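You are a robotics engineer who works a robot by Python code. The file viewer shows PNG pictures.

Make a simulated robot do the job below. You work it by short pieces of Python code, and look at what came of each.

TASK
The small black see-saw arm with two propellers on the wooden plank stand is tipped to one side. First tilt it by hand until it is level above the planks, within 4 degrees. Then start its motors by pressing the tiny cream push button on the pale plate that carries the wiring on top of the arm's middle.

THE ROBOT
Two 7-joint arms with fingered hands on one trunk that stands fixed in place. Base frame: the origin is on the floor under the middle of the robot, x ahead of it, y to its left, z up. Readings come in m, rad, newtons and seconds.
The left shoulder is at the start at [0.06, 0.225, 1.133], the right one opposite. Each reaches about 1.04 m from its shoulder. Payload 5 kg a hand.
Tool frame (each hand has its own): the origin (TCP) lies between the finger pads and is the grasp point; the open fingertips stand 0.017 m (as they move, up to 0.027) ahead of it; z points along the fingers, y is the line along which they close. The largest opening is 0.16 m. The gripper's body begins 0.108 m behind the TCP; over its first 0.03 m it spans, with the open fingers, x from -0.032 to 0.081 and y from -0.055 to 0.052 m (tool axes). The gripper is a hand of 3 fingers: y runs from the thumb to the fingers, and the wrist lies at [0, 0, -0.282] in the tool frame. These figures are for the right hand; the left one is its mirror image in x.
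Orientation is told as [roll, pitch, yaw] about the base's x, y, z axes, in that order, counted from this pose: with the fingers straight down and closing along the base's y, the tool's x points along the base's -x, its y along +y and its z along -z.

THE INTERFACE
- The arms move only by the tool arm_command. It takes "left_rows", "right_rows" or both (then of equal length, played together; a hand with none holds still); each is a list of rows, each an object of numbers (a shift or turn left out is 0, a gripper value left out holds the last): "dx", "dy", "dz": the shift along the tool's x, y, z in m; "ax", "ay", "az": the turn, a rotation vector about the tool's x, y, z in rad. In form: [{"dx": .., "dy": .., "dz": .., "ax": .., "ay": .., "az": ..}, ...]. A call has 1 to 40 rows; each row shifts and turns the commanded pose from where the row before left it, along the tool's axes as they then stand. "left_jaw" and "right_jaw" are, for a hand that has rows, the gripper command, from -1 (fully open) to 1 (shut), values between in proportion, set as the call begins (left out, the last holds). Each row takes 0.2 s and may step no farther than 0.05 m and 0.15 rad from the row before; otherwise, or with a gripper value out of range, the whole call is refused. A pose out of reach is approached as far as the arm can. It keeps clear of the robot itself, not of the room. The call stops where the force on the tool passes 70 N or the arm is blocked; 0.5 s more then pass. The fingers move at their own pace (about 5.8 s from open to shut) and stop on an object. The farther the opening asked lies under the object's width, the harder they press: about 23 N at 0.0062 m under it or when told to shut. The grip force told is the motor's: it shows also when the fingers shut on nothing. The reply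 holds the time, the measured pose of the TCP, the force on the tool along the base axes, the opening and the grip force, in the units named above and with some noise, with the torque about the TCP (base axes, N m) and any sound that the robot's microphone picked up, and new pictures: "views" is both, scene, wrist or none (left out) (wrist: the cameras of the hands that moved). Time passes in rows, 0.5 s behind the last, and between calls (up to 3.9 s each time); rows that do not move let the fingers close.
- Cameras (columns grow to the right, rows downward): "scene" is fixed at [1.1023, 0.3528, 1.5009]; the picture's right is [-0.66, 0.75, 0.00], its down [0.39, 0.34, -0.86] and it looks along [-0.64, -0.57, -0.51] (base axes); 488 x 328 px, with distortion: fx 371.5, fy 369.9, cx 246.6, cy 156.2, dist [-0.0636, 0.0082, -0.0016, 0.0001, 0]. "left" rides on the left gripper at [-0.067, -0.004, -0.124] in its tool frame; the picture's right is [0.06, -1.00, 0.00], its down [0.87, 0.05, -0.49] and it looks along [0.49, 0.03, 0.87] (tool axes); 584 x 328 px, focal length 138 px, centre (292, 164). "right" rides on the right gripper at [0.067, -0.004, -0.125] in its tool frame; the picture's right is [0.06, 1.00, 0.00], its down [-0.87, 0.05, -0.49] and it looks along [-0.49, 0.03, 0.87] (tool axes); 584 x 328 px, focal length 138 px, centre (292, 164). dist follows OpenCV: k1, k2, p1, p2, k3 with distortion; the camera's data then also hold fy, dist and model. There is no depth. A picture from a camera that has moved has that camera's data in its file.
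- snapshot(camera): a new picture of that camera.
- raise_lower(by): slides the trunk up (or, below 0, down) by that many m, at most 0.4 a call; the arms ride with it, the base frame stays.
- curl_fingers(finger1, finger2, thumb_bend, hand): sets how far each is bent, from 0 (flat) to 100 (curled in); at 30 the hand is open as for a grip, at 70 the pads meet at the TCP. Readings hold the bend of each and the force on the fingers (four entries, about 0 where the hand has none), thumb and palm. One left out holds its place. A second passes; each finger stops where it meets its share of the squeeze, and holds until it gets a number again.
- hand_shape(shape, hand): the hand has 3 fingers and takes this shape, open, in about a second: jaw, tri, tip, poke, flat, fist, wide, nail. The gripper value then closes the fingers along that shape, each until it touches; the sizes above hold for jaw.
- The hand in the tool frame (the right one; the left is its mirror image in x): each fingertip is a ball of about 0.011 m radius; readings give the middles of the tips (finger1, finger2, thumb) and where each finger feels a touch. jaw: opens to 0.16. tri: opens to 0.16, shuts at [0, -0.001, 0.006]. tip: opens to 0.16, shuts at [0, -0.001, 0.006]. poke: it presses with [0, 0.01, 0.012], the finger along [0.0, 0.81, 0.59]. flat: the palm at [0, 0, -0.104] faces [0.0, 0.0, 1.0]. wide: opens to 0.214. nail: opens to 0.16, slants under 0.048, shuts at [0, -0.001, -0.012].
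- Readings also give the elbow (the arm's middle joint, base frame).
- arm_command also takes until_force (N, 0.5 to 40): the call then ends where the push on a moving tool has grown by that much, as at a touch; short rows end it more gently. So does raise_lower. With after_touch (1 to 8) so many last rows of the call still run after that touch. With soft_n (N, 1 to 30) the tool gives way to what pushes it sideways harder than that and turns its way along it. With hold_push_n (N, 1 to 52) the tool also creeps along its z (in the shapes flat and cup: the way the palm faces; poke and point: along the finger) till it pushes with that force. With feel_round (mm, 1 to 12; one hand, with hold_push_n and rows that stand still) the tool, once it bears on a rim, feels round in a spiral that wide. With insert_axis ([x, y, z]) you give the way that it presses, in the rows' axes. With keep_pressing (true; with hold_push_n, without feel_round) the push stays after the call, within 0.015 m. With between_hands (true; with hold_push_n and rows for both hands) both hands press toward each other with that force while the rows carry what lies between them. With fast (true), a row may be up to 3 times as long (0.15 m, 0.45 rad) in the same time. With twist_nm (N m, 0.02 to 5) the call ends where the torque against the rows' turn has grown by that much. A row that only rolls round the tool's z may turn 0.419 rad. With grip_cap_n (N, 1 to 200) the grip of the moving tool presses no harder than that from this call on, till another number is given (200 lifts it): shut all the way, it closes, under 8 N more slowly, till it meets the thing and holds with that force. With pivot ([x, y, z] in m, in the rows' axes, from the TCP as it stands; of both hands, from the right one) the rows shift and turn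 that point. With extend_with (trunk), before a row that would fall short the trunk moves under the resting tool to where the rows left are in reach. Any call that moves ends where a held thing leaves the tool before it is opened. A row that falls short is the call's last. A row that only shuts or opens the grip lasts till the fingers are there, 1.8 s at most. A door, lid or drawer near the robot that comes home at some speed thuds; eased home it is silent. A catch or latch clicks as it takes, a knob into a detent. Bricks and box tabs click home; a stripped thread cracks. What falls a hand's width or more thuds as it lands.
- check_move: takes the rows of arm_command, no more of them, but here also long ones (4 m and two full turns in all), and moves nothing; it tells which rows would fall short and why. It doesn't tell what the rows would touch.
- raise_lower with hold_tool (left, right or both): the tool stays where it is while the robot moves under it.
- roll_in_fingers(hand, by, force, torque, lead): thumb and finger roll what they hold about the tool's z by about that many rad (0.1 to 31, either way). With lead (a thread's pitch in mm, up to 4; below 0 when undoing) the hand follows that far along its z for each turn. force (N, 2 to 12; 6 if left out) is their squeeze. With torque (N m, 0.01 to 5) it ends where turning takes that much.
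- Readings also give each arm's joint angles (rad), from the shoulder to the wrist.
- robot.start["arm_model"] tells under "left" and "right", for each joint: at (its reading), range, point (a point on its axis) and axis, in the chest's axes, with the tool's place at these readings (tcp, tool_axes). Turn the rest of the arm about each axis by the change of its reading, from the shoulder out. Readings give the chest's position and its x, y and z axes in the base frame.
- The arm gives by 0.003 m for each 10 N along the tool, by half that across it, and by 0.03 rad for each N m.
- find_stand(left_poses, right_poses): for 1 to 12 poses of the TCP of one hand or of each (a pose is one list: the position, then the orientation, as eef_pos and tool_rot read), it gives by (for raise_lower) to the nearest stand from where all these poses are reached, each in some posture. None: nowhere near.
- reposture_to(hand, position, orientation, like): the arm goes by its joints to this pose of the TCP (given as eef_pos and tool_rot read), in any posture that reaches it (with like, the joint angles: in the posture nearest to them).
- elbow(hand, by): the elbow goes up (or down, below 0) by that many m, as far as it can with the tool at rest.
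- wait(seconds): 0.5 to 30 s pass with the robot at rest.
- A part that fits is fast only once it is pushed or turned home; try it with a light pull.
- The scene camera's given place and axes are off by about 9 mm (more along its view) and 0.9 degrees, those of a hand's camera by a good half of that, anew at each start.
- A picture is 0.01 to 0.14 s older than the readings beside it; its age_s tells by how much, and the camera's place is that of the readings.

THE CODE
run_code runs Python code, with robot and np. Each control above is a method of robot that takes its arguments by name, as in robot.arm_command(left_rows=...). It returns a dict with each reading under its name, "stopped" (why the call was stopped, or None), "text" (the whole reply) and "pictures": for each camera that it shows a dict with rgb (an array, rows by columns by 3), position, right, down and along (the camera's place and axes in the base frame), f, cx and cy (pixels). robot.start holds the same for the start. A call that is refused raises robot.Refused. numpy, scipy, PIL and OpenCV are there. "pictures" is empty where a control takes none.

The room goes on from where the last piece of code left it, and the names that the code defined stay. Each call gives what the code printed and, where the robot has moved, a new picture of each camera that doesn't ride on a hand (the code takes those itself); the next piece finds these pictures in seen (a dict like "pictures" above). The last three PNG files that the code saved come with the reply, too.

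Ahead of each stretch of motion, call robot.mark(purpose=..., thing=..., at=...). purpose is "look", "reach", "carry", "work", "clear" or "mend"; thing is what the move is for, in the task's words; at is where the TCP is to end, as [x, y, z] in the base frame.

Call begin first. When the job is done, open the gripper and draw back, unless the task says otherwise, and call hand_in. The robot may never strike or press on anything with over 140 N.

Request:
begin()

```text
The code runs in /workdir/runs/start0.
time_s: 0.0
left_eef_pos: [0.522, 0.1039, 1.2878]
left_tool_rot: [0.0, 0.001, 0.0]
left_force: [1.2, -0.2, 0.5]
left_ft_torque: [0.01, -0.03, 0.03]
left_opening: 0.1602
left_finger_force: 0.0
left_shape: jaw
left_bend: [30.0, 30.0, 30.0]
left_finger forces: [0.0, 0.0, 0.0, 0.0, 0.1, 0.0]
left_fingertips: [[-0.0146, 0.0899, 0.0064], [0.0153, 0.0911, 0.0062], [-0.0002, -0.0914, 0.0048]]
left_joint angles: [-0.499, 0.356, 0.028, 1.311, -0.99, 2.028, 1.422]
left_elbow: [0.2153, 0.268, 1.5039]
right_eef_pos: [0.4529, -0.3531, 1.2889]
right_tool_rot: [0.002, -0.002, 0.0]
right_force: [-0.6, 0.2, 0.4]
right_ft_torque: [0.02, 0.01, -0.01]
right_opening: 0.1599
right_finger_force: 0.0
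right_shape: jaw
right_bend: [30.0, 30.0, 30.0]
right_finger forces: [0.0, 0.0, 0.1, 0.1, 0.1, 0.1]
right_fingertips: [[0.0146, 0.0893, 0.0076], [-0.0143, 0.0893, 0.0074], [-0.0009, -0.0922, 0.005]]
right_joint angles: [-0.23, 0.009, -0.155, 1.52, -1.012, 2.004, -2.176]
right_elbow: [0.1011, -0.3591, 1.5113]
trunk travel left (down, up): [-0.521, 0.069]
chest position: [-0.0003, -0.0016, 1.1328]
chest axes: [[1.0, 0.0, -0.0001], [0.0, 1.0, 0.0], [0.0001, 0.0, 1.0]]
at 0 s; pictures: scene
```

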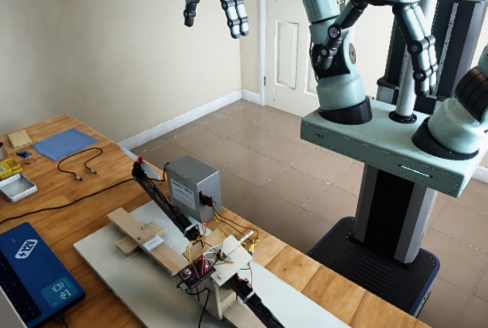

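```python
from PIL import Image
import cv2
print(robot.start.keys())
def save(p,name,scale=2,crop=None):
    im=Image.fromarray(p['rgb'])
    if crop: im=im.crop(crop)
    im=im.resize((im.width*scale,im.height*scale),Image.LANCZOS); im.save(name)
P0={}
for c in ['scene','left','right']:
    r=robot.snapshot(camera=c)
    p=r['pictures'][c]; P0[c]=p
    print(c,{k:v for k,v in p.items() if k!='rgb'})
    save(p,c+'.png',3 if c=='scene' else 2)
print(robot.start['arm_model'])
```

```text
dict_keys(['stopped', 'text', 'time_s', 'left_eef_pos', 'left_tool_rot', 'left_force', 'left_ft_torque', 'left_opening', 'left_finger_force', 'left_shape', 'left_bend', 'left_finger forces', 'left_fingertips', 'left_joint angles', 'left_elbow', 'right_eef_pos', 'right_tool_rot', 'right_force', 'right_ft_torque', 'right_opening', 'right_finger_force', 'right_shape', 'right_bend', 'right_finger forces', 'right_fingertips', 'right_joint angles', 'right_elbow', 'trunk travel left (down, up)', 'chest position', 'chest axes', 'pictures', 'arm_model'])
scene {'position': array([1.1023, 0.3528, 1.5009]), 'right': array([-0.6597,  0.7516,  0.    ]), 'down': array([ 0.3865,  0.3393, -0.8576]), 'along': array([-0.6445, -0.5657, -0.5143]), 'f': 371.5, 'cx': 246.6, 'cy': 156.2, 'fy': 369.9, 'dist': array([-0.0636,  0.0082, -0.0016,  0.0001,  0.    ]), 'model': 'radial', 'age_s': 0.037}
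left {'position': array([0.5875, 0.0987, 1.4124]), 'right': array([-6.250e-02, -9.981e-01,  7.000e-04]), 'down': array([-0.8692,  0.0548,  0.4915]), 'along': array([-0.4905,  0.0301, -0.8709]), 'f': 138.1, 'cx': 292.0, 'cy': 164.0, 'age_s': 0.046}
right {'position': array([ 0.3868, -0.3568,  1.4149]), 'right': array([-0.0618,  0.9981,  0.0015]), 'down': array([0.8691, 0.053 , 0.4918]), 'along': array([ 0.4908,  0.0317, -0.8706]), 'f': 138.1, 'cx': 292.0, 'cy': 164.0, 'age_s': 0.055}
{'left': {'at': [-0.49864, 0.35535, 0.02827, 1.31161, -0.98925, 2.02877, 1.42209], 'range': [[-2.25147, 2.25147], [-1.46608, 2.05949], [-2.56563, 2.56563], [0.03491, 2.56563], [-2.86234, 2.86234], [-2.86234, 2.86234], [-3.00197, 3.00197]], 'point': [[0.0599, 0.1663, -0.1604], [0.0599, 0.2249, 0.0001], [0.0967, 0.2448, 0.1131], [0.2141, 0.2693, 0.3703], [0.3149, 0.2243, 0.4164], [0.5217, 0.1036, 0.436], [0.5217, 0.1036, 0.366]], 'axis': [[-0.0001, 0.3429, 0.9394], [0.4783, 0.8249, -0.3011], [-0.3055, -0.1652, -0.9378], [0.5014, 0.8093, -0.3059], [-0.8607, 0.5025, -0.0814], [-0.1284, 0.8564, 0.5001], [0.0, 0.0001, 1.0]], 'slides': [False, False, False, False, False, False, False], 'tcp': [0.5217, 0.1035, 0.1543], 'tool_axes': [[-1.0, -0.0001, 0.0], [-0.0001, 1.0, -0.0001], [0.0, -0.0001, -1.0]]}, 'right': {'at': [-0.23021, 0.00838, -0.15464, 1.52071, -1.01142, 2.00381, -2.1773], 'range': [[-2.25147, 2.25147], [-1.46608, 2.05949], [-2.56563, 2.56563], [0.03491, 2.56563], [-2.86234, 2.86234], [-2.86234, 2.86234], [-3.00197, 3.00197]], 'point': [[0.0599, -0.1662, -0.1603], [0.0599, -0.2248, 0.0001], [0.0609, -0.2659, 0.1134], [0.102, -0.3589, 0.3784], [0.213, -0.3659, 0.4222], [0.4524, -0.3523, 0.4379], [0.4524, -0.3522, 0.3679]], 'axis': [[0.0001, 0.3429, -0.9394], [-0.2282, 0.9146, 0.3338], [0.0081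, -0.341, 0.94], [-0.0756, 0.9371, 0.3407], [0.9963, 0.0566, 0.0652], [0.4943, 0.7116, -0.4993], [0.0007, 0.0008, -1.0]], 'slides': [False, False, False, False, False, False, False], 'tcp': [0.4526, -0.352, 0.1562], 'tool_axes': [[-1.0, 0.0005, -0.0007], [0.0005, 1.0, 0.0008], [0.0007, 0.0008, -1.0]]}}
at 0 s; pictures: scene.png, left.png, right.png
```

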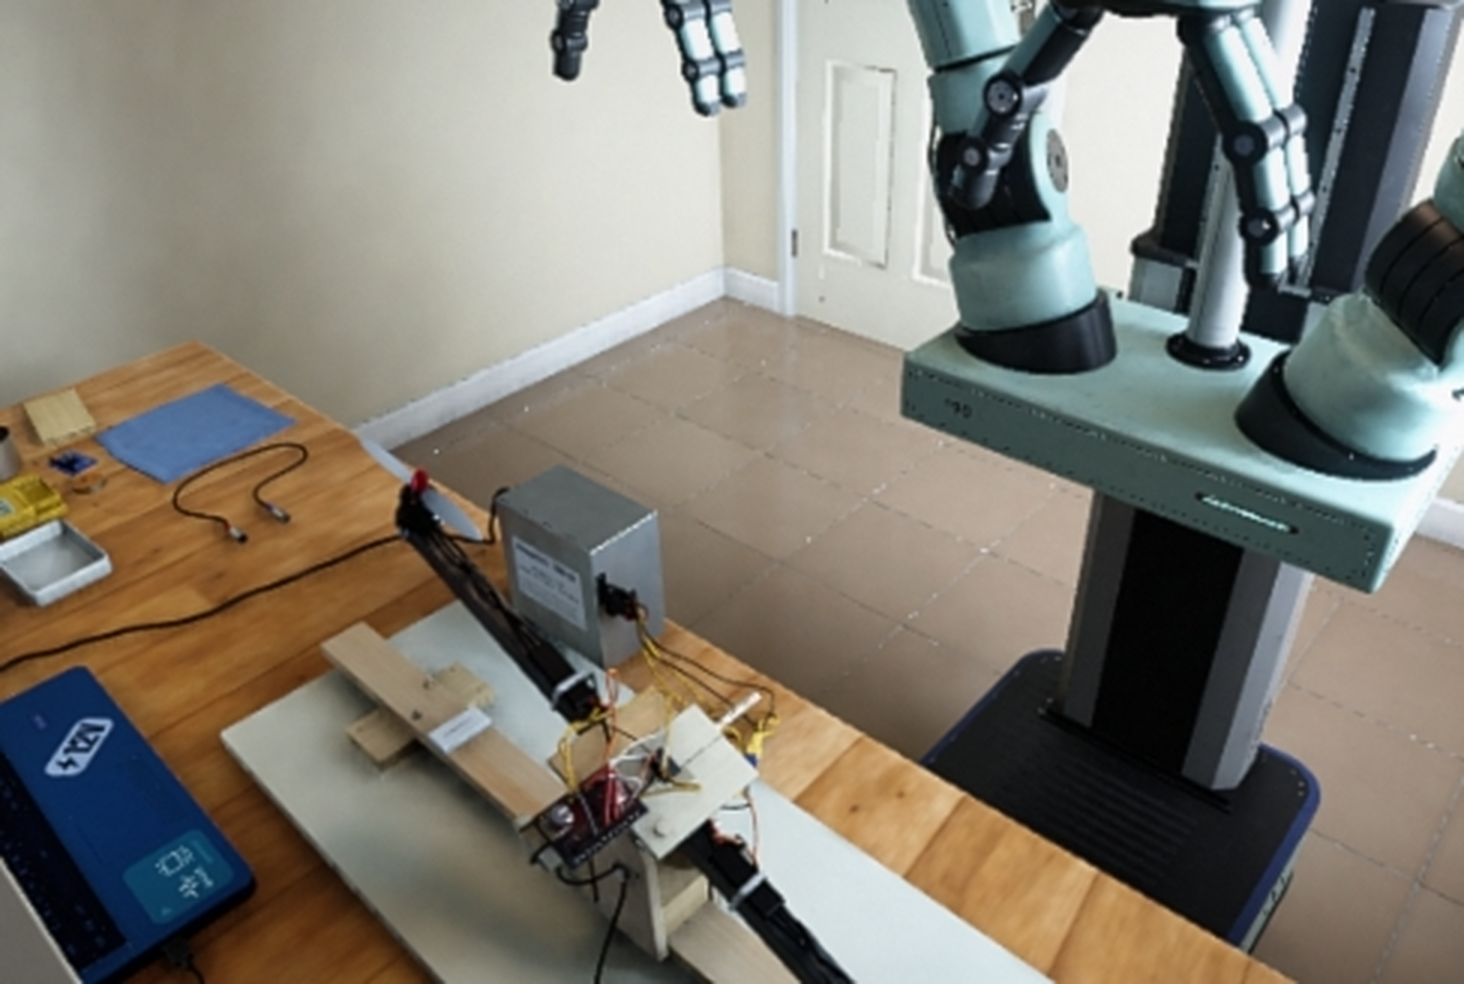

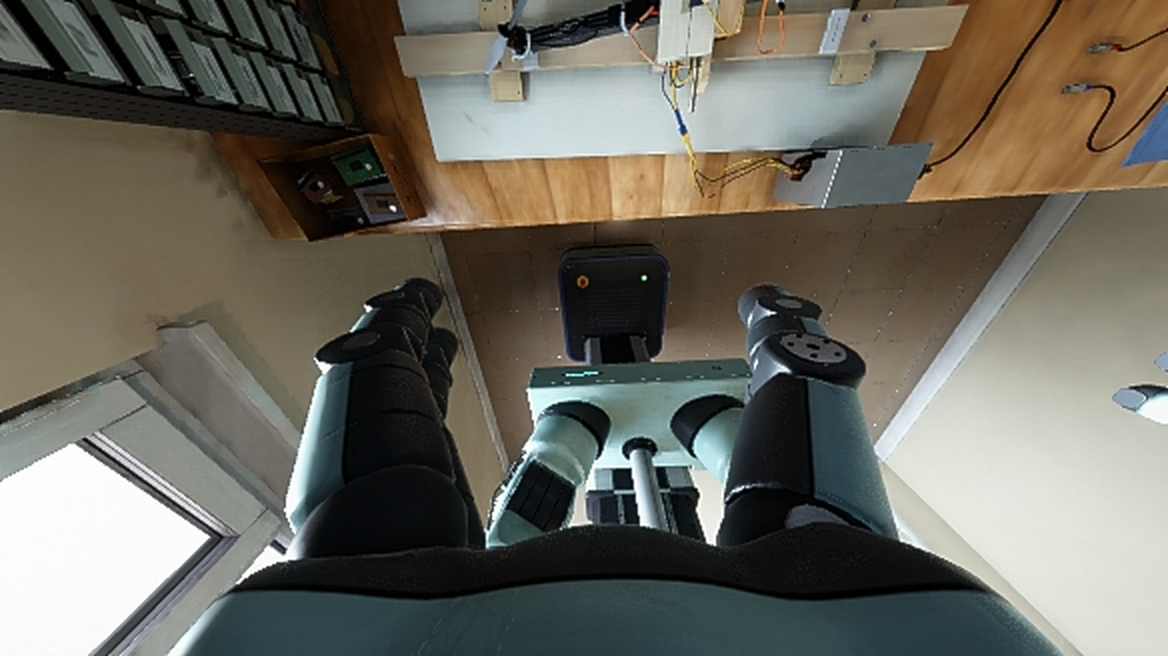

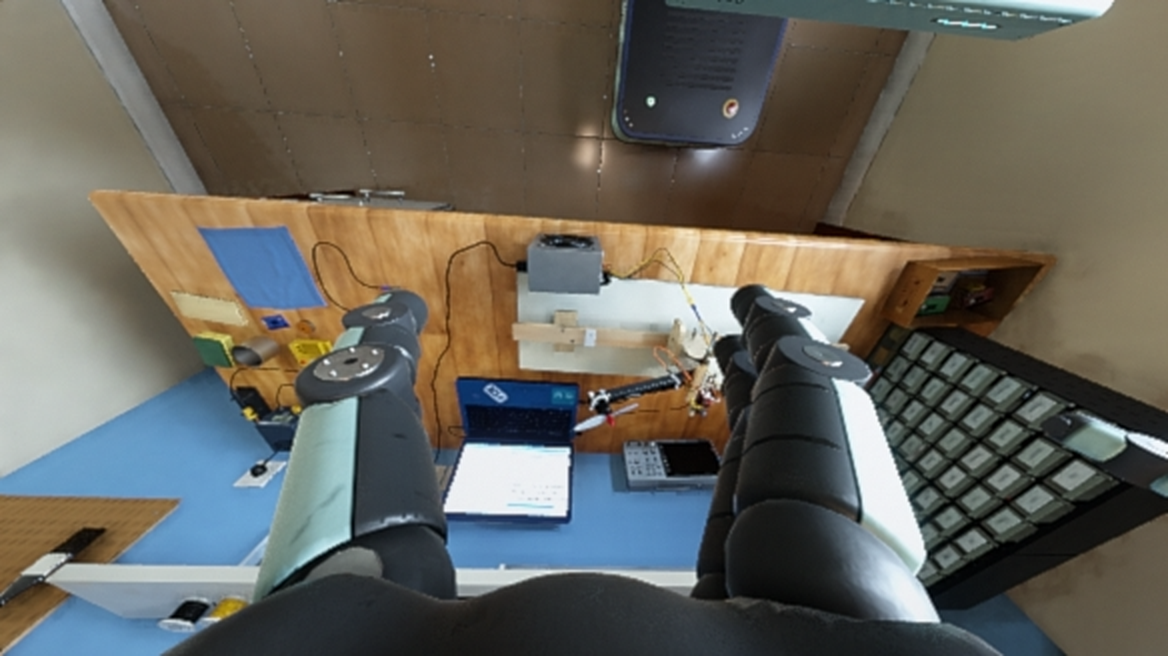

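```python
def avg(c,n=8):
    ps=[robot.snapshot(camera=c)['pictures'][c] for i in range(n)]
    p=dict(ps[0]); p['rgb']=np.mean([q['rgb'].astype(float) for q in ps],0).round().astype(np.uint8)
    for k in ['position','right','down','along']: p[k]=np.mean([q[k] for q in ps],0)
    return p
from PIL import ImageDraw
def zoom(p,name,crop,scale=8,grid=10,gamma=1.0,pts=None):
    a=(255*(p['rgb']/255.)**gamma).astype(np.uint8)
    im=Image.fromarray(a).crop(crop)
    im=im.resize((im.width*scale,im.height*scale),Image.BICUBIC)
    d=ImageDraw.Draw(im)
    for x in range((crop[0]//grid+1)*grid,crop[2],grid):
        X=(x-crop[0]+.5)*scale; d.line([X,0,X,8],fill=(255,0,255)); d.text((X-8,10),str(x),fill=(255,0,255))
    for y in range((crop[1]//grid+1)*grid,crop[3],grid):
        Y=(y-crop[1]+.5)*scale; d.line([0,Y,8,Y],fill=(255,0,255)); d.text((10,Y-5),str(y),fill=(255,0,255))
    if pts is not None:
        for q in pts:
            X=(q[0]-crop[0]+.5)*scale;Y=(q[1]-crop[1]+.5)*scale
            d.ellipse([X-3,Y-3,X+3,Y+3],outline=(0,255,0))
    im.save(name)
A0={c:avg(c) for c in ['scene','left','right']}
zoom(A0['scene'],'a.png',(100,140,300,328),6,gamma=.8)
zoom(A0['left'],'b.png',(190,0,490,110),5,gamma=.8)
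zoom(A0['right'],'c.png',(250,110,380,230),9,gamma=.8)
```

```text
at 0 s; pictures: a.png, b.png, c.png
```

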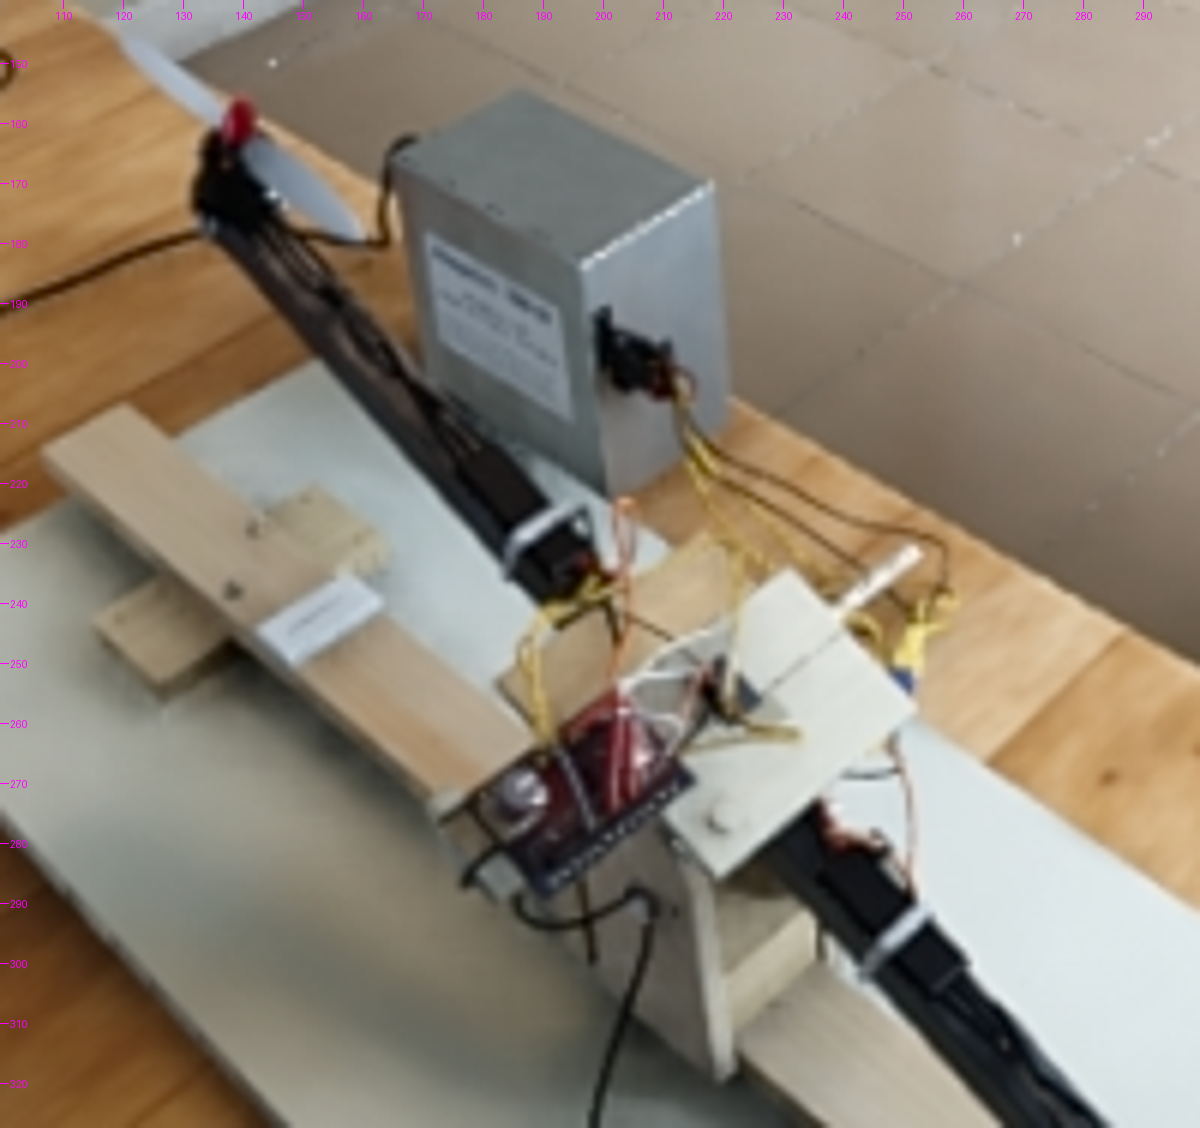

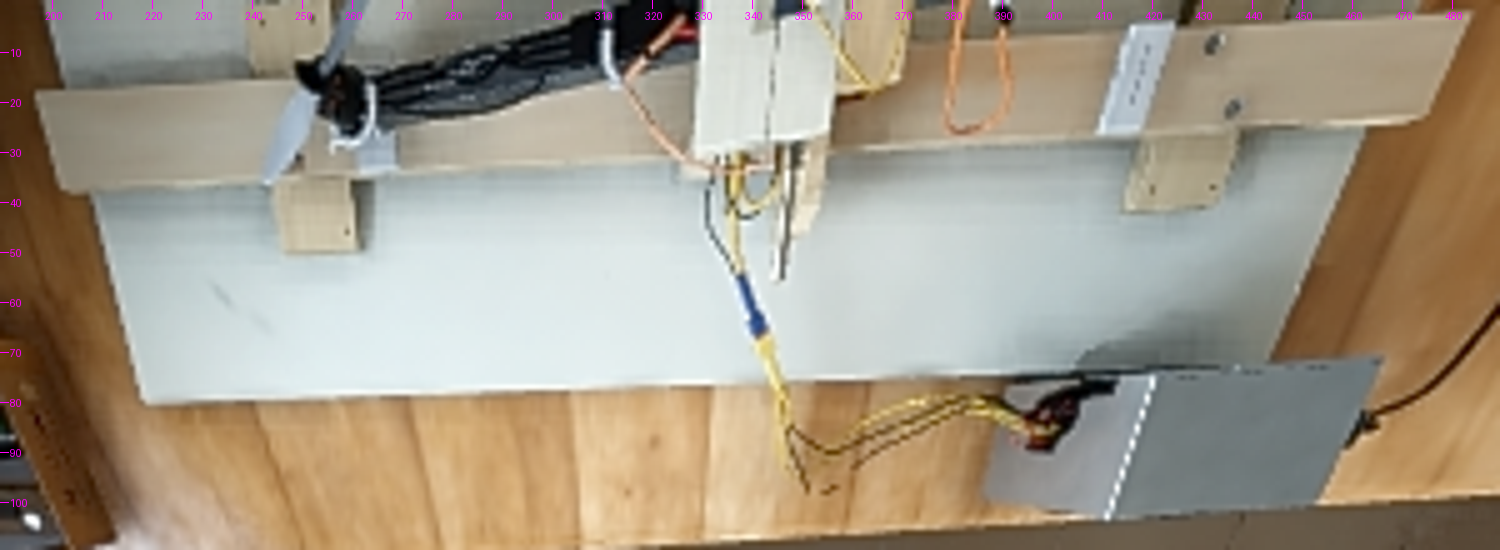

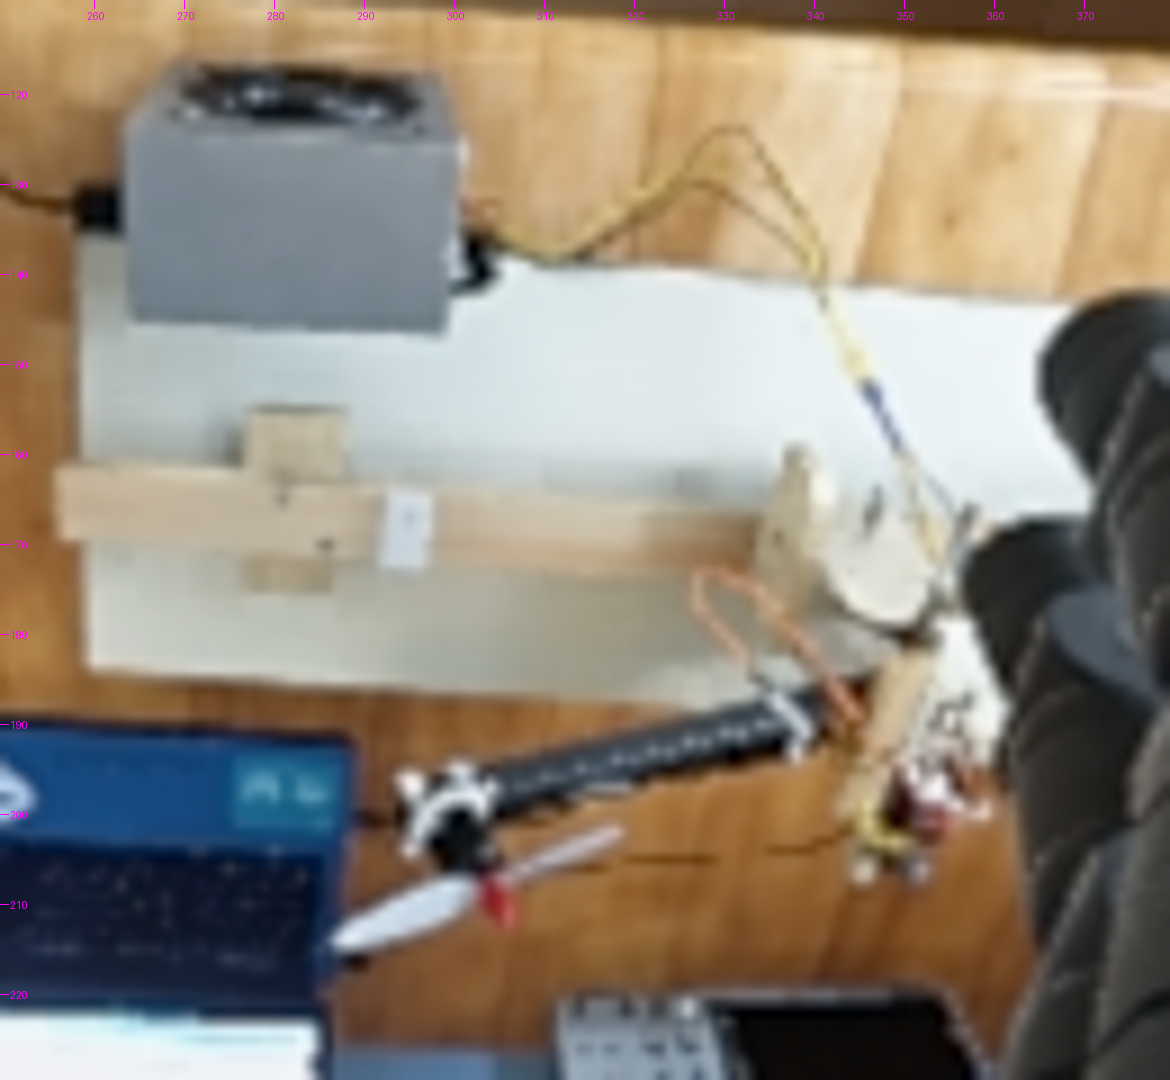

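```python
from scipy.spatial.transform import Rotation as Rot
from scipy.optimize import least_squares
np.set_printoptions(precision=4,suppress=True,linewidth=150)
def camR(p):
    M=np.array([p['right'],p['down'],p['along']]).T
    u,s,v=np.linalg.svd(M); return u@v
def proj(p,X):
    X=np.atleast_2d(np.array(X,float)); c=(X-p['position'])@camR(p)
    x=c[:,0]/c[:,2];y=c[:,1]/c[:,2]
    if 'dist' in p:
        k1,k2,p1,p2,k3=p['dist']; r2=x*x+y*y; g=1+k1*r2+k2*r2*r2+k3*r2**3
        x,y=x*g+2*p1*x*y+p2*(r2+2*x*x), y*g+p1*(r2+2*y*y)+2*p2*x*y
    return np.stack([p['f']*x+p['cx'],p.get('fy',p['f'])*y+p['cy']],1)
def ray(p,uv):
    K=np.array([[p['f'],0,p['cx']],[0,p.get('fy',p['f']),p['cy']],[0,0,1]])
    q=cv2.undistortPoints(np.array([[uv]],float),K,np.array(p.get('dist',np.zeros(5)),float))[0,0]
    d=camR(p)@np.array([q[0],q[1],1]); return d/np.linalg.norm(d)
def tri(obs):
    A=np.zeros((3,3));b=np.zeros(3)
    for p,uv in obs:
        d=ray(p,uv);M=np.eye(3)-np.outer(d,d);A+=M;b+=M@p['position']
    X=np.linalg.solve(A,b)
    return X,[np.round(proj(p,X)[0]-uv,1) for p,uv in obs]
def hit(p,uv,ax,val):
    d=ray(p,uv);return p['position']+d*(val-p['position'][ax])/d[ax]
zs=lambda x,y:(100+x/6-.5,140+y/6-.5)
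zl=lambda x,y:(190+x/5-.5,y/5-.5)
zr=lambda x,y:(250+x/9-.5,110+y/9-.5)
pts={
'psuA':dict(scene=zs(583,268),left=zl(1155,374),right=zr(447,333)),
'psuB':dict(scene=zs(714,184),left=zl(1108,520),right=zr(462,141)),
'psuC':dict(scene=zs(519,89),left=zl(1320,503),right=zr(125,122)),
'psuD':dict(scene=zs(391,160),left=zl(1382,357),right=zr(129,320)),
'plankRf':dict(scene=zs(42,450),left=zl(1472,11),right=zr(60,539)),
'plankRn':dict(scene=zs(127,403),left=zl(1425,118),right=zr(55,466)),
'screw1':dict(scene=zs(233,592),left=zl(1214,43),right=zr(326,545)),
'screw2':dict(scene=zs(256,527),left=zl(1233,107),right=zr(282,497)),
'boardRf':dict(scene=(74,245),right=zr(88,667)),
'red':dict(scene=zs(239,120),right=zr(495,900)),
'tip1':dict(scene=zs(122,40),right=zr(333,944)),
'tip2':dict(scene=zs(364,238),right=zr(624,830)),
'plateNL':dict(scene=zs(917,711),left=zl(695,155)),
'plateNR':dict(scene=zs(789,568),left=zl(830,137)),
'stick':dict(scene=zs(920,551),left=zl(780,280)),
'orange':dict(scene=zs(625,499),left=zl(965,133),right=zr(700,574)),
'label':dict(scene=zs(320,618),left=zl(1136,79),right=zr(406,530)),
'blue':dict(left=zl(750,305),right=zr(880,410)),
}
for k,v in pts.items():
    print(k,*tri([(A0[c],uv) for c,uv in v.items()]))
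```

```text
psuA [ 0.585  -0.302   0.9132] [array([-5.7,  2.1]), array([1.7, 3.3]), array([ 3.6, -0.9])]
psuB [ 0.5019 -0.3026  0.9154] [array([-5.7,  2.7]), array([1.9, 3.2]), array([ 4.1, -1.1])]
psuC [ 0.5037 -0.4374  0.918 ] [array([-4.5,  2. ]), array([2.2, 3.4]), array([ 3.6, -0.7])]
psuD [ 0.5857 -0.4381  0.9151] [array([-4.8,  1.7]), array([3.1, 3.1]), array([ 3.6, -1.2])]
plankRf [ 0.7633 -0.5014  0.8114] [array([-5.3,  0.6]), array([1.7, 3.8]), array([ 2.9, -0.9])]
plankRn [ 0.7162 -0.501   0.8117] [array([-5.1,  0.7]), array([1.9, 3.4]), array([ 3. , -0.9])]
screw1 [ 0.7594 -0.3508  0.8104] [array([-6.,  1.]), array([1.4, 3.7]), array([ 2.8, -0.8])]
screw2 [ 0.7287 -0.376   0.8118] [array([-5.7,  1.3]), array([1.9, 3.6]), array([ 2.9, -0.8])]
boardRf [ 0.8708 -0.5014  0.7796] [array([-5.1, -2.4]), array([ 1.9, -2. ])]
red [ 0.7418 -0.2865  1.0808] [array([-3.4, -1.5]), array([ 1.6, -1.8])]
tip1 [ 0.7498 -0.3466  1.0967] [array([-3.3, -1.9]), array([ 1.6, -2. ])]
tip2 [ 0.7339 -0.2319  1.0486] [array([-4.3, -1.3]), array([ 1.9, -1.9])]
plateNL [0.6997 0.0062 0.9468] [array([-3.2, -1.5]), array([-2.8,  1.8])]
plateNR [ 0.6964 -0.0524  0.9727] [array([-2.2, -1.3]), array([-2.5,  1.5])]
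stick [ 0.6457 -0.0392  0.9547] [array([-3.2, -1.6]), array([-3. ,  1.7])]
orange [ 0.6964 -0.1618  0.9217] [array([-8.8,  5. ]), array([4.9, 5.8]), array([ 5.8, -0.6])]
label [ 0.7453 -0.3061  0.8132] [array([-6.2,  1.1]), array([1.1, 3.7]), array([ 2.8, -0.8])]
blue [ 0.6564 -0.0725  0.8169] [array([ 0.3, -0.7]), array([ 0.2, -0.4])]
at 0 s; pictures: none, as the robot has not moved
```

```python
zoom(A0['scene'],'a.png',(170,0,488,120),5,gamma=.7)
zoom(A0['scene'],'b.png',(165,215,275,328),11,gamma=.8)
zoom(A0['left'],'c.png',(160,110,450,220),5,gamma=.6)
```

```text
at 0 s; pictures: a.png, b.png, c.png
```

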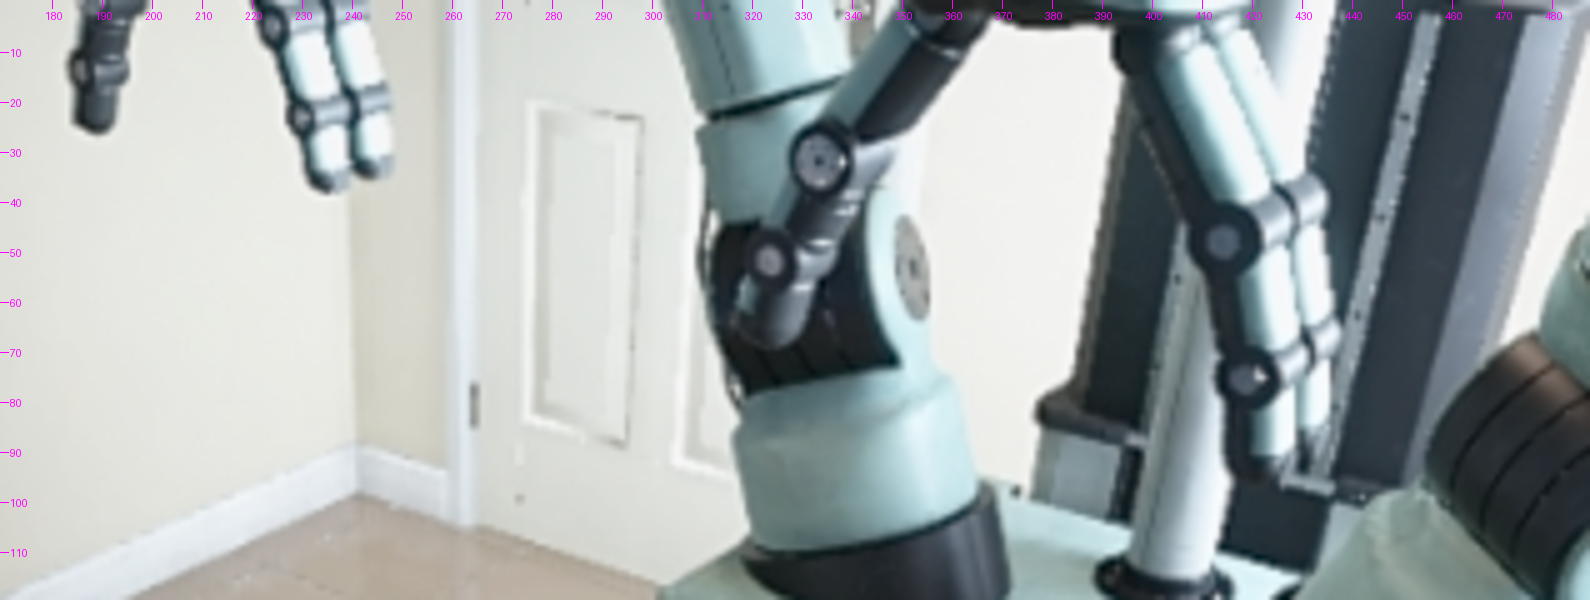

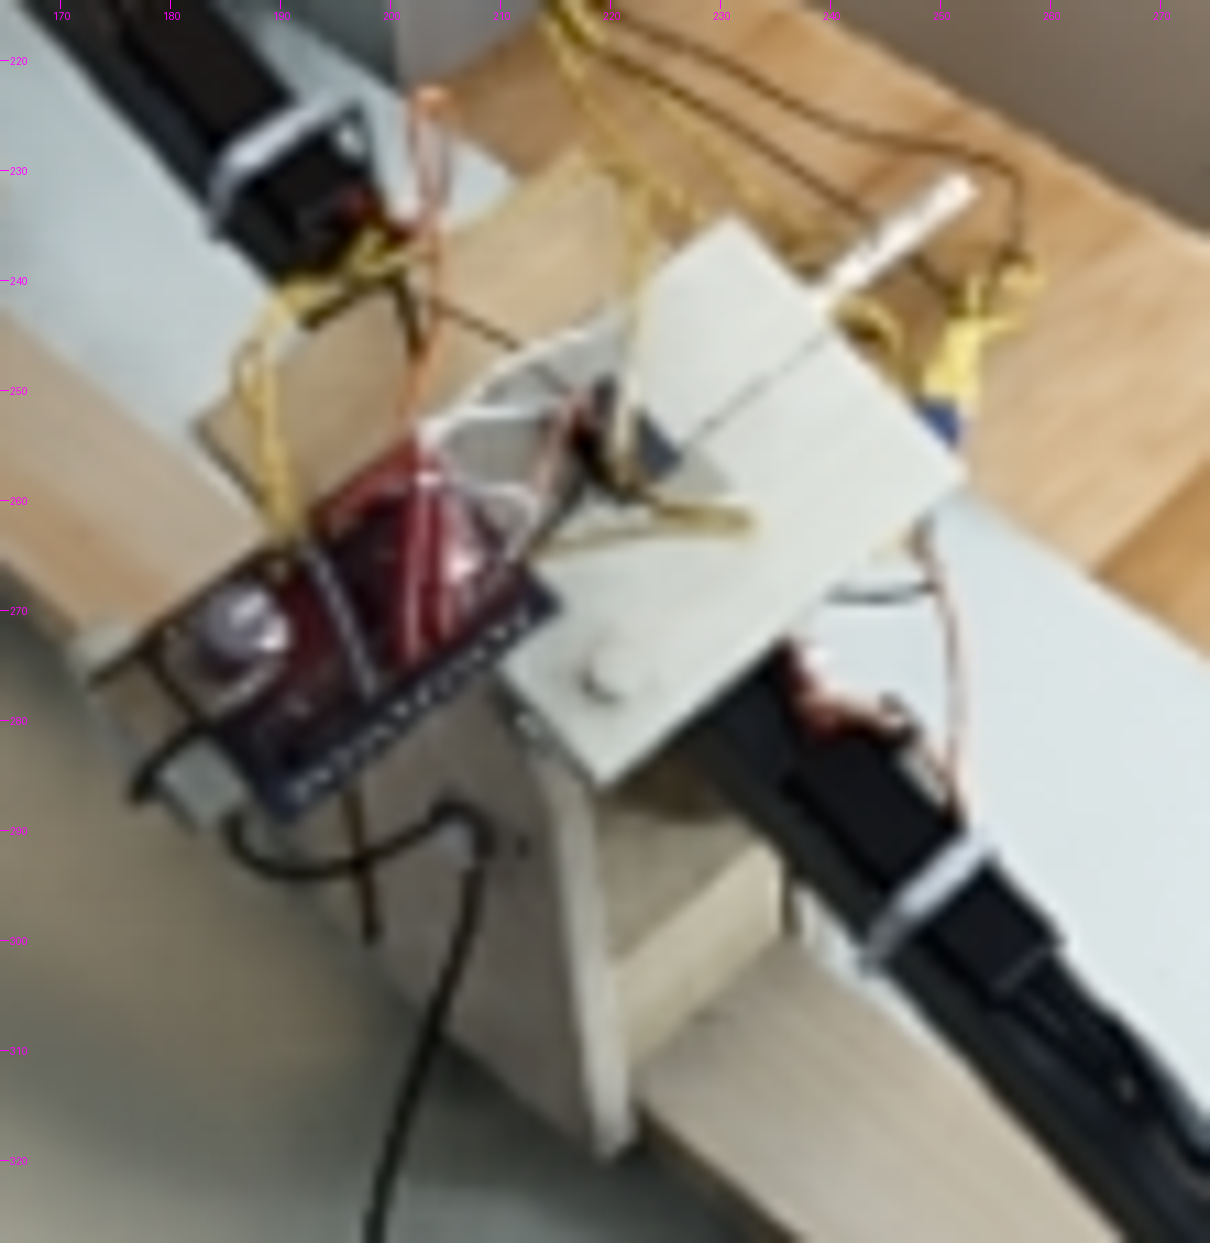

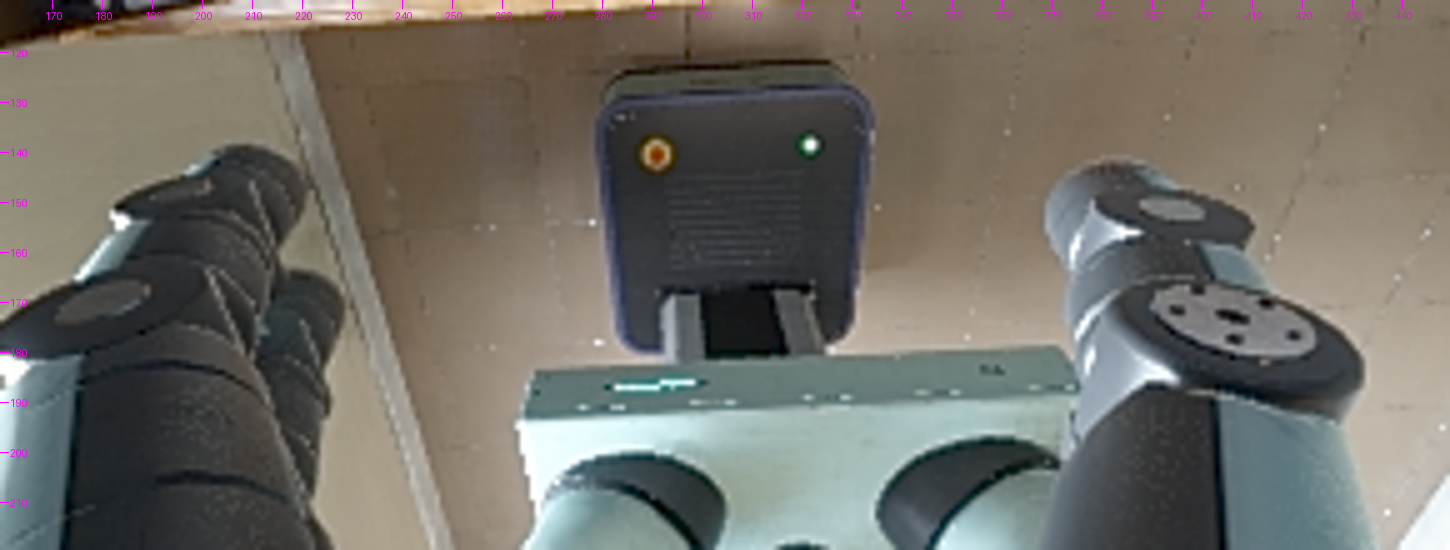

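```python
R0=np.diag([-1.,1,-1])
def rpy2R(r): return Rot.from_euler('xyz',r).as_matrix()@R0
def R2rpy(R): return Rot.from_matrix(R@R0.T).as_euler('xyz')
def tips(r,h): return np.array(r[h+'_eef_pos'])+np.array(r[h+'_fingertips'])@rpy2R(r[h+'_tool_rot']).T
st=robot.start
TL=tips(st,'left');TR=tips(st,'right')
print(proj(A0['scene'],TR),proj(A0['scene'],TL),proj(A0['left'],TL),proj(A0['right'],TR))
V={'s0':('scene',A0['scene']),'l0':('left',A0['left']),'r0':('right',A0['right'])}
nm={'scene':'s0','left':'l0','right':'r0'}
OBS={k:{nm[c]:uv for c,uv in v.items()} for k,v in pts.items() if k not in('orange',)}
OBS['estop']={'l0':(160+656/5-.5,110+155/5-.5),'r0':(730/2-.5,108/2-.5)}
OBS['led']={'l0':(160+810/5-.5,110+145/5-.5),'r0':(651/2-.5,102/2-.5)}
KN=[('s0',TR[2],(188.7,22.1),1),('s0',TR[1],(235.1,33.9),1),('s0',TR[0],(243.9,31.3),1),('s0',TL[2],(323.9,62.9),1.2),('s0',TL[0],(421.3,89.5),1.2)]
def corr(p,c):
    q=dict(p);R=camR(p);q['position']=p['position']+R@c[:3];R2=R@Rot.from_rotvec(c[3:6]).as_matrix()
    q['right'],q['down'],q['along']=R2.T; q['cx']=p['cx']-.5;q['cy']=p['cy']-.5; return q
SAMEZ=[['psuA','psuB','psuC','psuD'],['plankRf','plankRn','screw1','screw2']]
def BA(verbose=True):
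    names=[k for k in OBS if len(OBS[k])>1]; cams=['scene','left','right']; vs=[v for v in V if V[v][0]!='scene']
    X0=np.array([tri([(V[v][1],uv) for v,uv in OBS[k].items()])[0] for k in names])
    def unpack(x):
        C={c:x[6*i:6*i+6] for i,c in enumerate(cams)}
        E={v:x[18+6*i:24+6*i] for i,v in enumerate(vs)}
        W={v:corr(V[v][1],C[V[v][0]]+E.get(v,0)) for v in V}
        return C,E,W,dict(zip(names,x[18+6*len(vs):].reshape(-1,3)))
    def res(x):
        C,E,W,X=unpack(x);r=[]
        for c in cams:
            s=1 if c=='scene' else .6
            r+=list(C[c][:3]/(.007*s))+list(C[c][3:]/(.012*s))
        for v in vs: r+=list(E[v][:3]/.0006)+list(E[v][3:]/.0015)
        for v in V:
            ks=[k for k in names if v in OBS[k]]
            if ks: r+=list(((proj(W[v],[X[k] for k in ks])-np.array([OBS[k][v] for k in ks]))/.5).ravel())
        for v,P,uv,s in KN: r+=list((proj(W[v],P)[0]-uv)/s)
        for g in SAMEZ:
            z=np.array([X[k][2] for k in g if k in X]); r+=list((z-z.mean())/.001)
        return np.array(r)
    s=least_squares(res,np.r_[np.zeros(18+6*len(vs)),X0.ravel()],loss='soft_l1',f_scale=2,x_scale=.01)
    C,E,W,X=unpack(s.x)
    if verbose:
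        for c in cams: print(c,C[c])
        for k in names: print(k,X[k],{v:tuple(np.round(proj(W[v],X[k])[0]-uv,1).tolist()) for v,uv in OBS[k].items()})
        print([np.round(proj(W[v],P)[0]-uv,1) for v,P,uv,s in KN])
    return C,W,X
C,W,X=BA()
```

```text
[[236.0581  41.2983]
 [227.7388  43.4419]
 [182.0054  30.7775]] [[410.5001 101.808 ]
 [417.9995  96.5188]
 [315.7771  73.2232]] [[202.6563 149.4724]
 [211.5318 173.9188]
 [379.4667 152.7726]] [[377.5341 148.7663]
 [368.439  172.1185]
 [203.3243 153.4964]]
scene [-0.0052  0.0014 -0.0002 -0.0214 -0.0199  0.0149]
left [-0.0039  0.0006 -0.0011 -0.0011  0.0039 -0.0023]
right [-0.0005 -0.0019  0.0019  0.0045  0.0063  0.0001]
psuA [ 0.5944 -0.3091  0.8945] {'s0': (0.0, -0.1), 'l0': (-0.0, -0.1), 'r0': (0.0, -0.0)}
psuB [ 0.5087 -0.3107  0.8947] {'s0': (-0.0, 0.1), 'l0': (0.1, -0.0), 'r0': (0.0, -0.2)}
psuC [ 0.5114 -0.4511  0.8948] {'s0': (0.1, -0.0), 'l0': (-0.3, -0.1), 'r0': (-0.5, 0.2)}
psuD [ 0.5956 -0.4493  0.8943] {'s0': (0.2, -0.0), 'l0': (0.3, -0.2), 'r0': (0.3, -0.4)}
plankRf [ 0.7798 -0.5135  0.7901] {'s0': (-0.1, -0.1), 'l0': (-0.0, 0.0), 'r0': (0.1, 0.1)}
plankRn [ 0.7313 -0.5133  0.7899] {'s0': (0.1, -0.2), 'l0': (0.0, -0.1), 'r0': (0.1, 0.1)}
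screw1 [ 0.7744 -0.3584  0.7903] {'s0': (-0.0, 0.1), 'l0': (0.1, 0.1), 'r0': (-0.0, 0.1)}
screw2 [ 0.7431 -0.3849  0.7904] {'s0': (0.1, 0.4), 'l0': (0.3, 0.2), 'r0': (0.0, -0.0)}
boardRf [ 0.8955 -0.5077  0.7569] {'s0': (-0.2, -0.1), 'r0': (0.4, -0.4)}
red [ 0.7616 -0.2853  1.0673] {'s0': (0.2, 0.1), 'r0': (-0.2, 0.2)}
tip1 [ 0.7699 -0.3465  1.0825] {'s0': (-0.2, -0.1), 'r0': (0.2, -0.2)}
tip2 [ 0.7528 -0.2298  1.0352] {'s0': (0.1, 0.0), 'r0': (-0.2, 0.2)}
plateNL [ 0.7101 -0.0058  0.9143] {'s0': (-0.0, -0.0), 'l0': (-0.0, 0.0)}
plateNR [ 0.7066 -0.0681  0.9402] {'s0': (0.1, 0.0), 'l0': (0.1, -0.0)}
stick [ 0.6527 -0.0557  0.9177] {'s0': (-0.5, -0.2), 'l0': (-0.7, 0.1)}
label [ 0.7597 -0.3124  0.7939] {'s0': (-0.0, -0.0), 'l0': (-0.0, 0.1), 'r0': (-0.0, 0.1)}
blue [ 0.6529 -0.0698  0.8214] {'l0': (0.0, -0.0), 'r0': (0.0, -0.1)}
estop [0.16   0.1311 0.2381] {'l0': (0.0, -0.0), 'r0': (0.0, -0.0)}
led [ 0.1641 -0.1406  0.2471] {'l0': (-0.1, 0.1), 'r0': (-0.1, 0.1)}
[array([-0.1,  0.2]), array([-0.1,  0.2]), array([-0.6,  0.5]), array([ 0.8, -0.6]), array([ 0.2, -0. ])]
at 0 s; pictures: none, as the robot has not moved
```

```python
zb=lambda x,y:(165+x/11-.5,215+y/11-.5)
print('plankL',hit(W['l0'],zl(36,92),2,.79),hit(W['l0'],zl(62,190),2,.79))
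for x in (.757,.765,.77):
    print(x,'Lmotor nut',hit(W['l0'],zl(306,72),0,x),'base',hit(W['l0'],zl(348,112),0,x),'tie',hit(W['l0'],zl(607,40),0,x))
print('tieL',tri([(W['l0'],zl(609,62)),(W['s0'],zb(985,842))]))
print('tieR',tri([(W['r0'],zr(797,730)),(W['s0'],zb(345,105))]))
print('motR',tri([(W['r0'],zr(463,838)),(W['s0'],zs(228,170))]))
a=X['plateNR']-X['plateNL'];print(np.degrees(np.arctan2(a[2],-a[1])),np.linalg.norm(a))
n=np.cross(a,[1,-.03,0]);n/=np.linalg.norm(n);print(n)
def hitp(p,uv,P,n):
    d=ray(p,uv);return p['position']+d*((P-p['position'])@n)/(d@n)
for k,uv in dict(btn=zb(612,672),FL=zb(604,785),imu=zb(650,450),line=zb(820,322)).items(): print(k,hitp(W['s0'],uv,X['plateNL'],n))
print('axle',tri([(W['r0'],zr(874,505)),(W['l0'],zl(780,280))]))
print('axle',tri([(W['r0'],zr(968,510)),(W['l0'],zl(780,280)),(W['s0'],zs(920,551))]))
```

```text
plankL [0.7958 0.3967 0.79  ] [0.7476 0.398  0.79  ]
0.757 Lmotor nut [0.757  0.1985 0.9041] base [0.757  0.1874 0.8493] tie [0.757  0.0417 0.9122]
0.765 Lmotor nut [0.765 0.203 0.88 ] base [0.765  0.1914 0.8227] tie [0.765  0.0388 0.8885]
0.77 Lmotor nut [0.77   0.2059 0.8649] base [0.77   0.1939 0.806 ] tie [0.77   0.037  0.8737]
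tieL (array([0.7561, 0.038 , 0.8898]), [array([-0.1,  0.1]), array([-0.1, -0. ])])
tieR (array([ 0.7515, -0.132 ,  0.9631]), [array([ 0.7, -0.5]), array([-1.7, -0.2])])
motR (array([ 0.7609, -0.2975,  1.0382]), [array([-0.6,  0.7]), array([1.4, 0.6])])
22.56017447593365 0.06757680385877207
[0.0115 0.3831 0.9236]
btn [ 0.7888 -0.0205  0.9195]
FL [ 0.8042 -0.0075  0.9139]
imu [ 0.7535 -0.045   0.9301]
line [ 0.709  -0.0434  0.9299]
axle (array([ 0.6705, -0.0793,  0.8711]), [array([ 1.6, -2.4]), array([ 2.6, -4.8])])
axle (array([ 0.6543, -0.0584,  0.9163]), [array([ 1.1, -0.8]), array([ 0.2, -0.5]), array([-1.9,  0.1])])
at 0 s; pictures: none, as the robot has not moved
```

```python
print('orange',tri([(W['l0'],zl(965,133)),(W['r0'],zr(700,574))]), tri([(W['s0'],zs(625,499)),(W['r0'],zr(700,574))]))
def Rx(a): return Rot.from_rotvec([a,0,0]).as_matrix()
def Ry(a): return Rot.from_rotvec([0,a,0]).as_matrix()
def Rz(a): return Rot.from_rotvec([0,0,a]).as_matrix()
D=np.radians
def pose(r,h): return np.array(r[h+'_eef_pos'],float),rpy2R(r[h+'_tool_rot'])
def rows_from(p,R,poses):
    rows=[]
    for q,S in poses:
        d=R.T@(q-p);a=Rot.from_matrix(R.T@S).as_rotvec()
        rows.append(dict(zip(['dx','dy','dz','ax','ay','az'],map(float,np.r_[d,a]))));p,R=q,S
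    return rows
piv=np.array([.763,-.056,.917]);psi=D(-1.0)
def armR(t): return Rz(psi)@Rx(-t)
pR,RR=pose(st,'right');pL,RL=pose(st,'left')
for yaw in (90,-90):
    ps=[]
    for t,h in ((22,.12),(22,-.005),(11,-.005),(0,-.005),(0,.15)):
        A=armR(D(t));ps.append((piv+A@[0,-.14,h],A@Rz(D(yaw))@R0))
    r=robot.check_move(right_rows=rows_from(pR,RR,ps));print(yaw,r['text'])
```

```text
orange (array([ 0.7206, -0.1664,  0.8818]), [array([ 0.6, -1. ]), array([ 0.2, -0.4])]) (array([ 0.7013, -0.1724,  0.9083]), [array([-2.6, -0.3]), array([ 1.1, -0.9])])
90 right hand would fall short: row 1, 2, 3, 4, 5 (row 1: joint 7 at its end (1 is at the shoulder); short by 0.106 m and 0.401 rad; another posture of the arm reaches the last pose; with extend_with the robot looks for a place from which the rows are in reach)
right fingertips at the last pose, as now bent (base frame): [[0.67, -0.209, 1.06], [0.67, -0.179, 1.06], [0.852, -0.197, 1.062]]
-90 every row is in reach
right fingertips at the last pose, as now bent (base frame): [[0.85, -0.182, 1.06], [0.85, -0.212, 1.06], [0.668, -0.194, 1.062]]
at 0 s; pictures: scene
```

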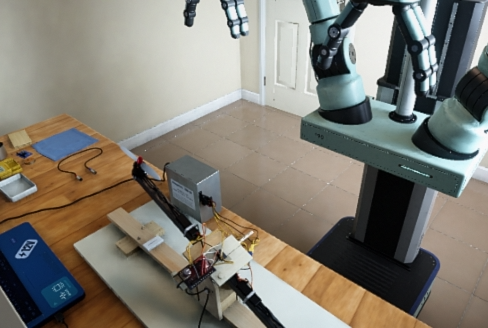

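```python
from scipy.spatial.transform import Slerp
def ease(n):
    u=np.arange(1,n+1)/n; return .5-.5*np.cos(np.pi*u)
def bez(P,s):
    P=[np.array(p,float) for p in P]
    while len(P)>1: P=[a*(1-s)+b*s for a,b in zip(P[:-1],P[1:])]
    return P[0]
def path(P,Ra,Rb,n):
    sl=Slerp([0,1],Rot.from_matrix([Ra,Rb]));return [(bez(P,s),sl(min(s,1)).as_matrix()) for s in ease(n)]
def mx(rows): return max(np.linalg.norm([r['dx'],r['dy'],r['dz']]) for r in rows),max(np.linalg.norm([r['ax'],r['ay'],r['az']]) for r in rows)
MT={}
for h in('left','right'):
    p,R=pose(st,h);MT[h]=(R.T@(A0[h]['position']-p),R.T@camR(A0[h]))
def vcam(h,p,R):
    q=dict(A0[h]);q['position']=p+R@MT[h][0];q['right'],q['down'],q['along']=(R@MT[h][1]).T;return q
def show(r,h):
    print(r['time_s'],'stopped',r['stopped']);print({k[len(h)+1:]:v for k,v in r.items() if k.startswith(h)})
p1=np.array([.715,-.16,1.115]);R1=Rx(-D(12))@Rz(D(-74))@R0
print(proj(vcam('right',p1,R1),[[.789,-.02,.92],X['plateNL'],X['stick'],X['red'],X['screw1'],[.76,-.186,.97]]))
rows=rows_from(pR,RR,path([pR,[.65,-.19,1.24],p1],RR,R1,16));print(mx(rows))
print(robot.check_move(right_rows=rows)['text'])
```

```text
[[375.2481  29.5042]
 [333.8115  -8.4995]
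 [284.6965  20.3507]
 [294.9715 198.4623]
 [295.4886 148.4731]
 [313.7593 130.3429]]
(np.float64(0.038313501085508225), np.float64(0.12740236861467769))
every row is in reach
right fingertips at the last pose, as now bent (base frame): [[0.797, -0.123, 1.1], [0.805, -0.151, 1.106], [0.626, -0.185, 1.115]]
at 0 s; pictures: scene
```

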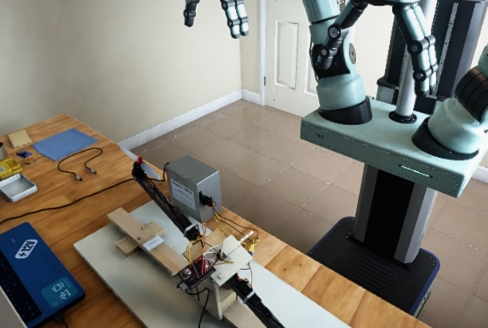

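```python
robot.mark(purpose='reach',thing='black see-saw arm',at=[.761,-.188,.965])
r=robot.arm_command(right_rows=rows,right_jaw=0.0);show(r,'right');cmdR=(p1,R1);S1=r
A1={c:avg(c) for c in ['scene','right']}
save(A1['right'],'a.png',2)
zoom(A1['right'],'b.png',(240,0,470,230),6,gamma=.7)
```

```text
3.5 stopped None
{'eef_pos': [0.7158, -0.1585, 1.1154], 'tool_rot': [-0.062, -0.203, -1.287], 'force': [0.8, -0.3, 0.3], 'ft_torque': [0.01, -0.03, 0.0], 'opening': 0.0794, 'finger_force': 0.1, 'shape': 'jaw', 'bend': [50.0, 50.0, 50.0], 'finger forces': [0.0, 0.0, 0.0, 0.0, 0.1, 0.1], 'fingertips': [[0.0155, 0.0499, 0.0054], [-0.0155, 0.0499, 0.0063], [-0.0001, -0.0516, 0.0049]], 'joint angles': [-0.398, 0.885, -0.23, 0.885, -0.956, 1.859, -0.586], 'elbow': [0.3734, -0.1883, 1.3872], "joints allow a turn about the tool's z of": [4.363, -2.443]}
at 4 s; pictures: scene, a.png, b.png
```

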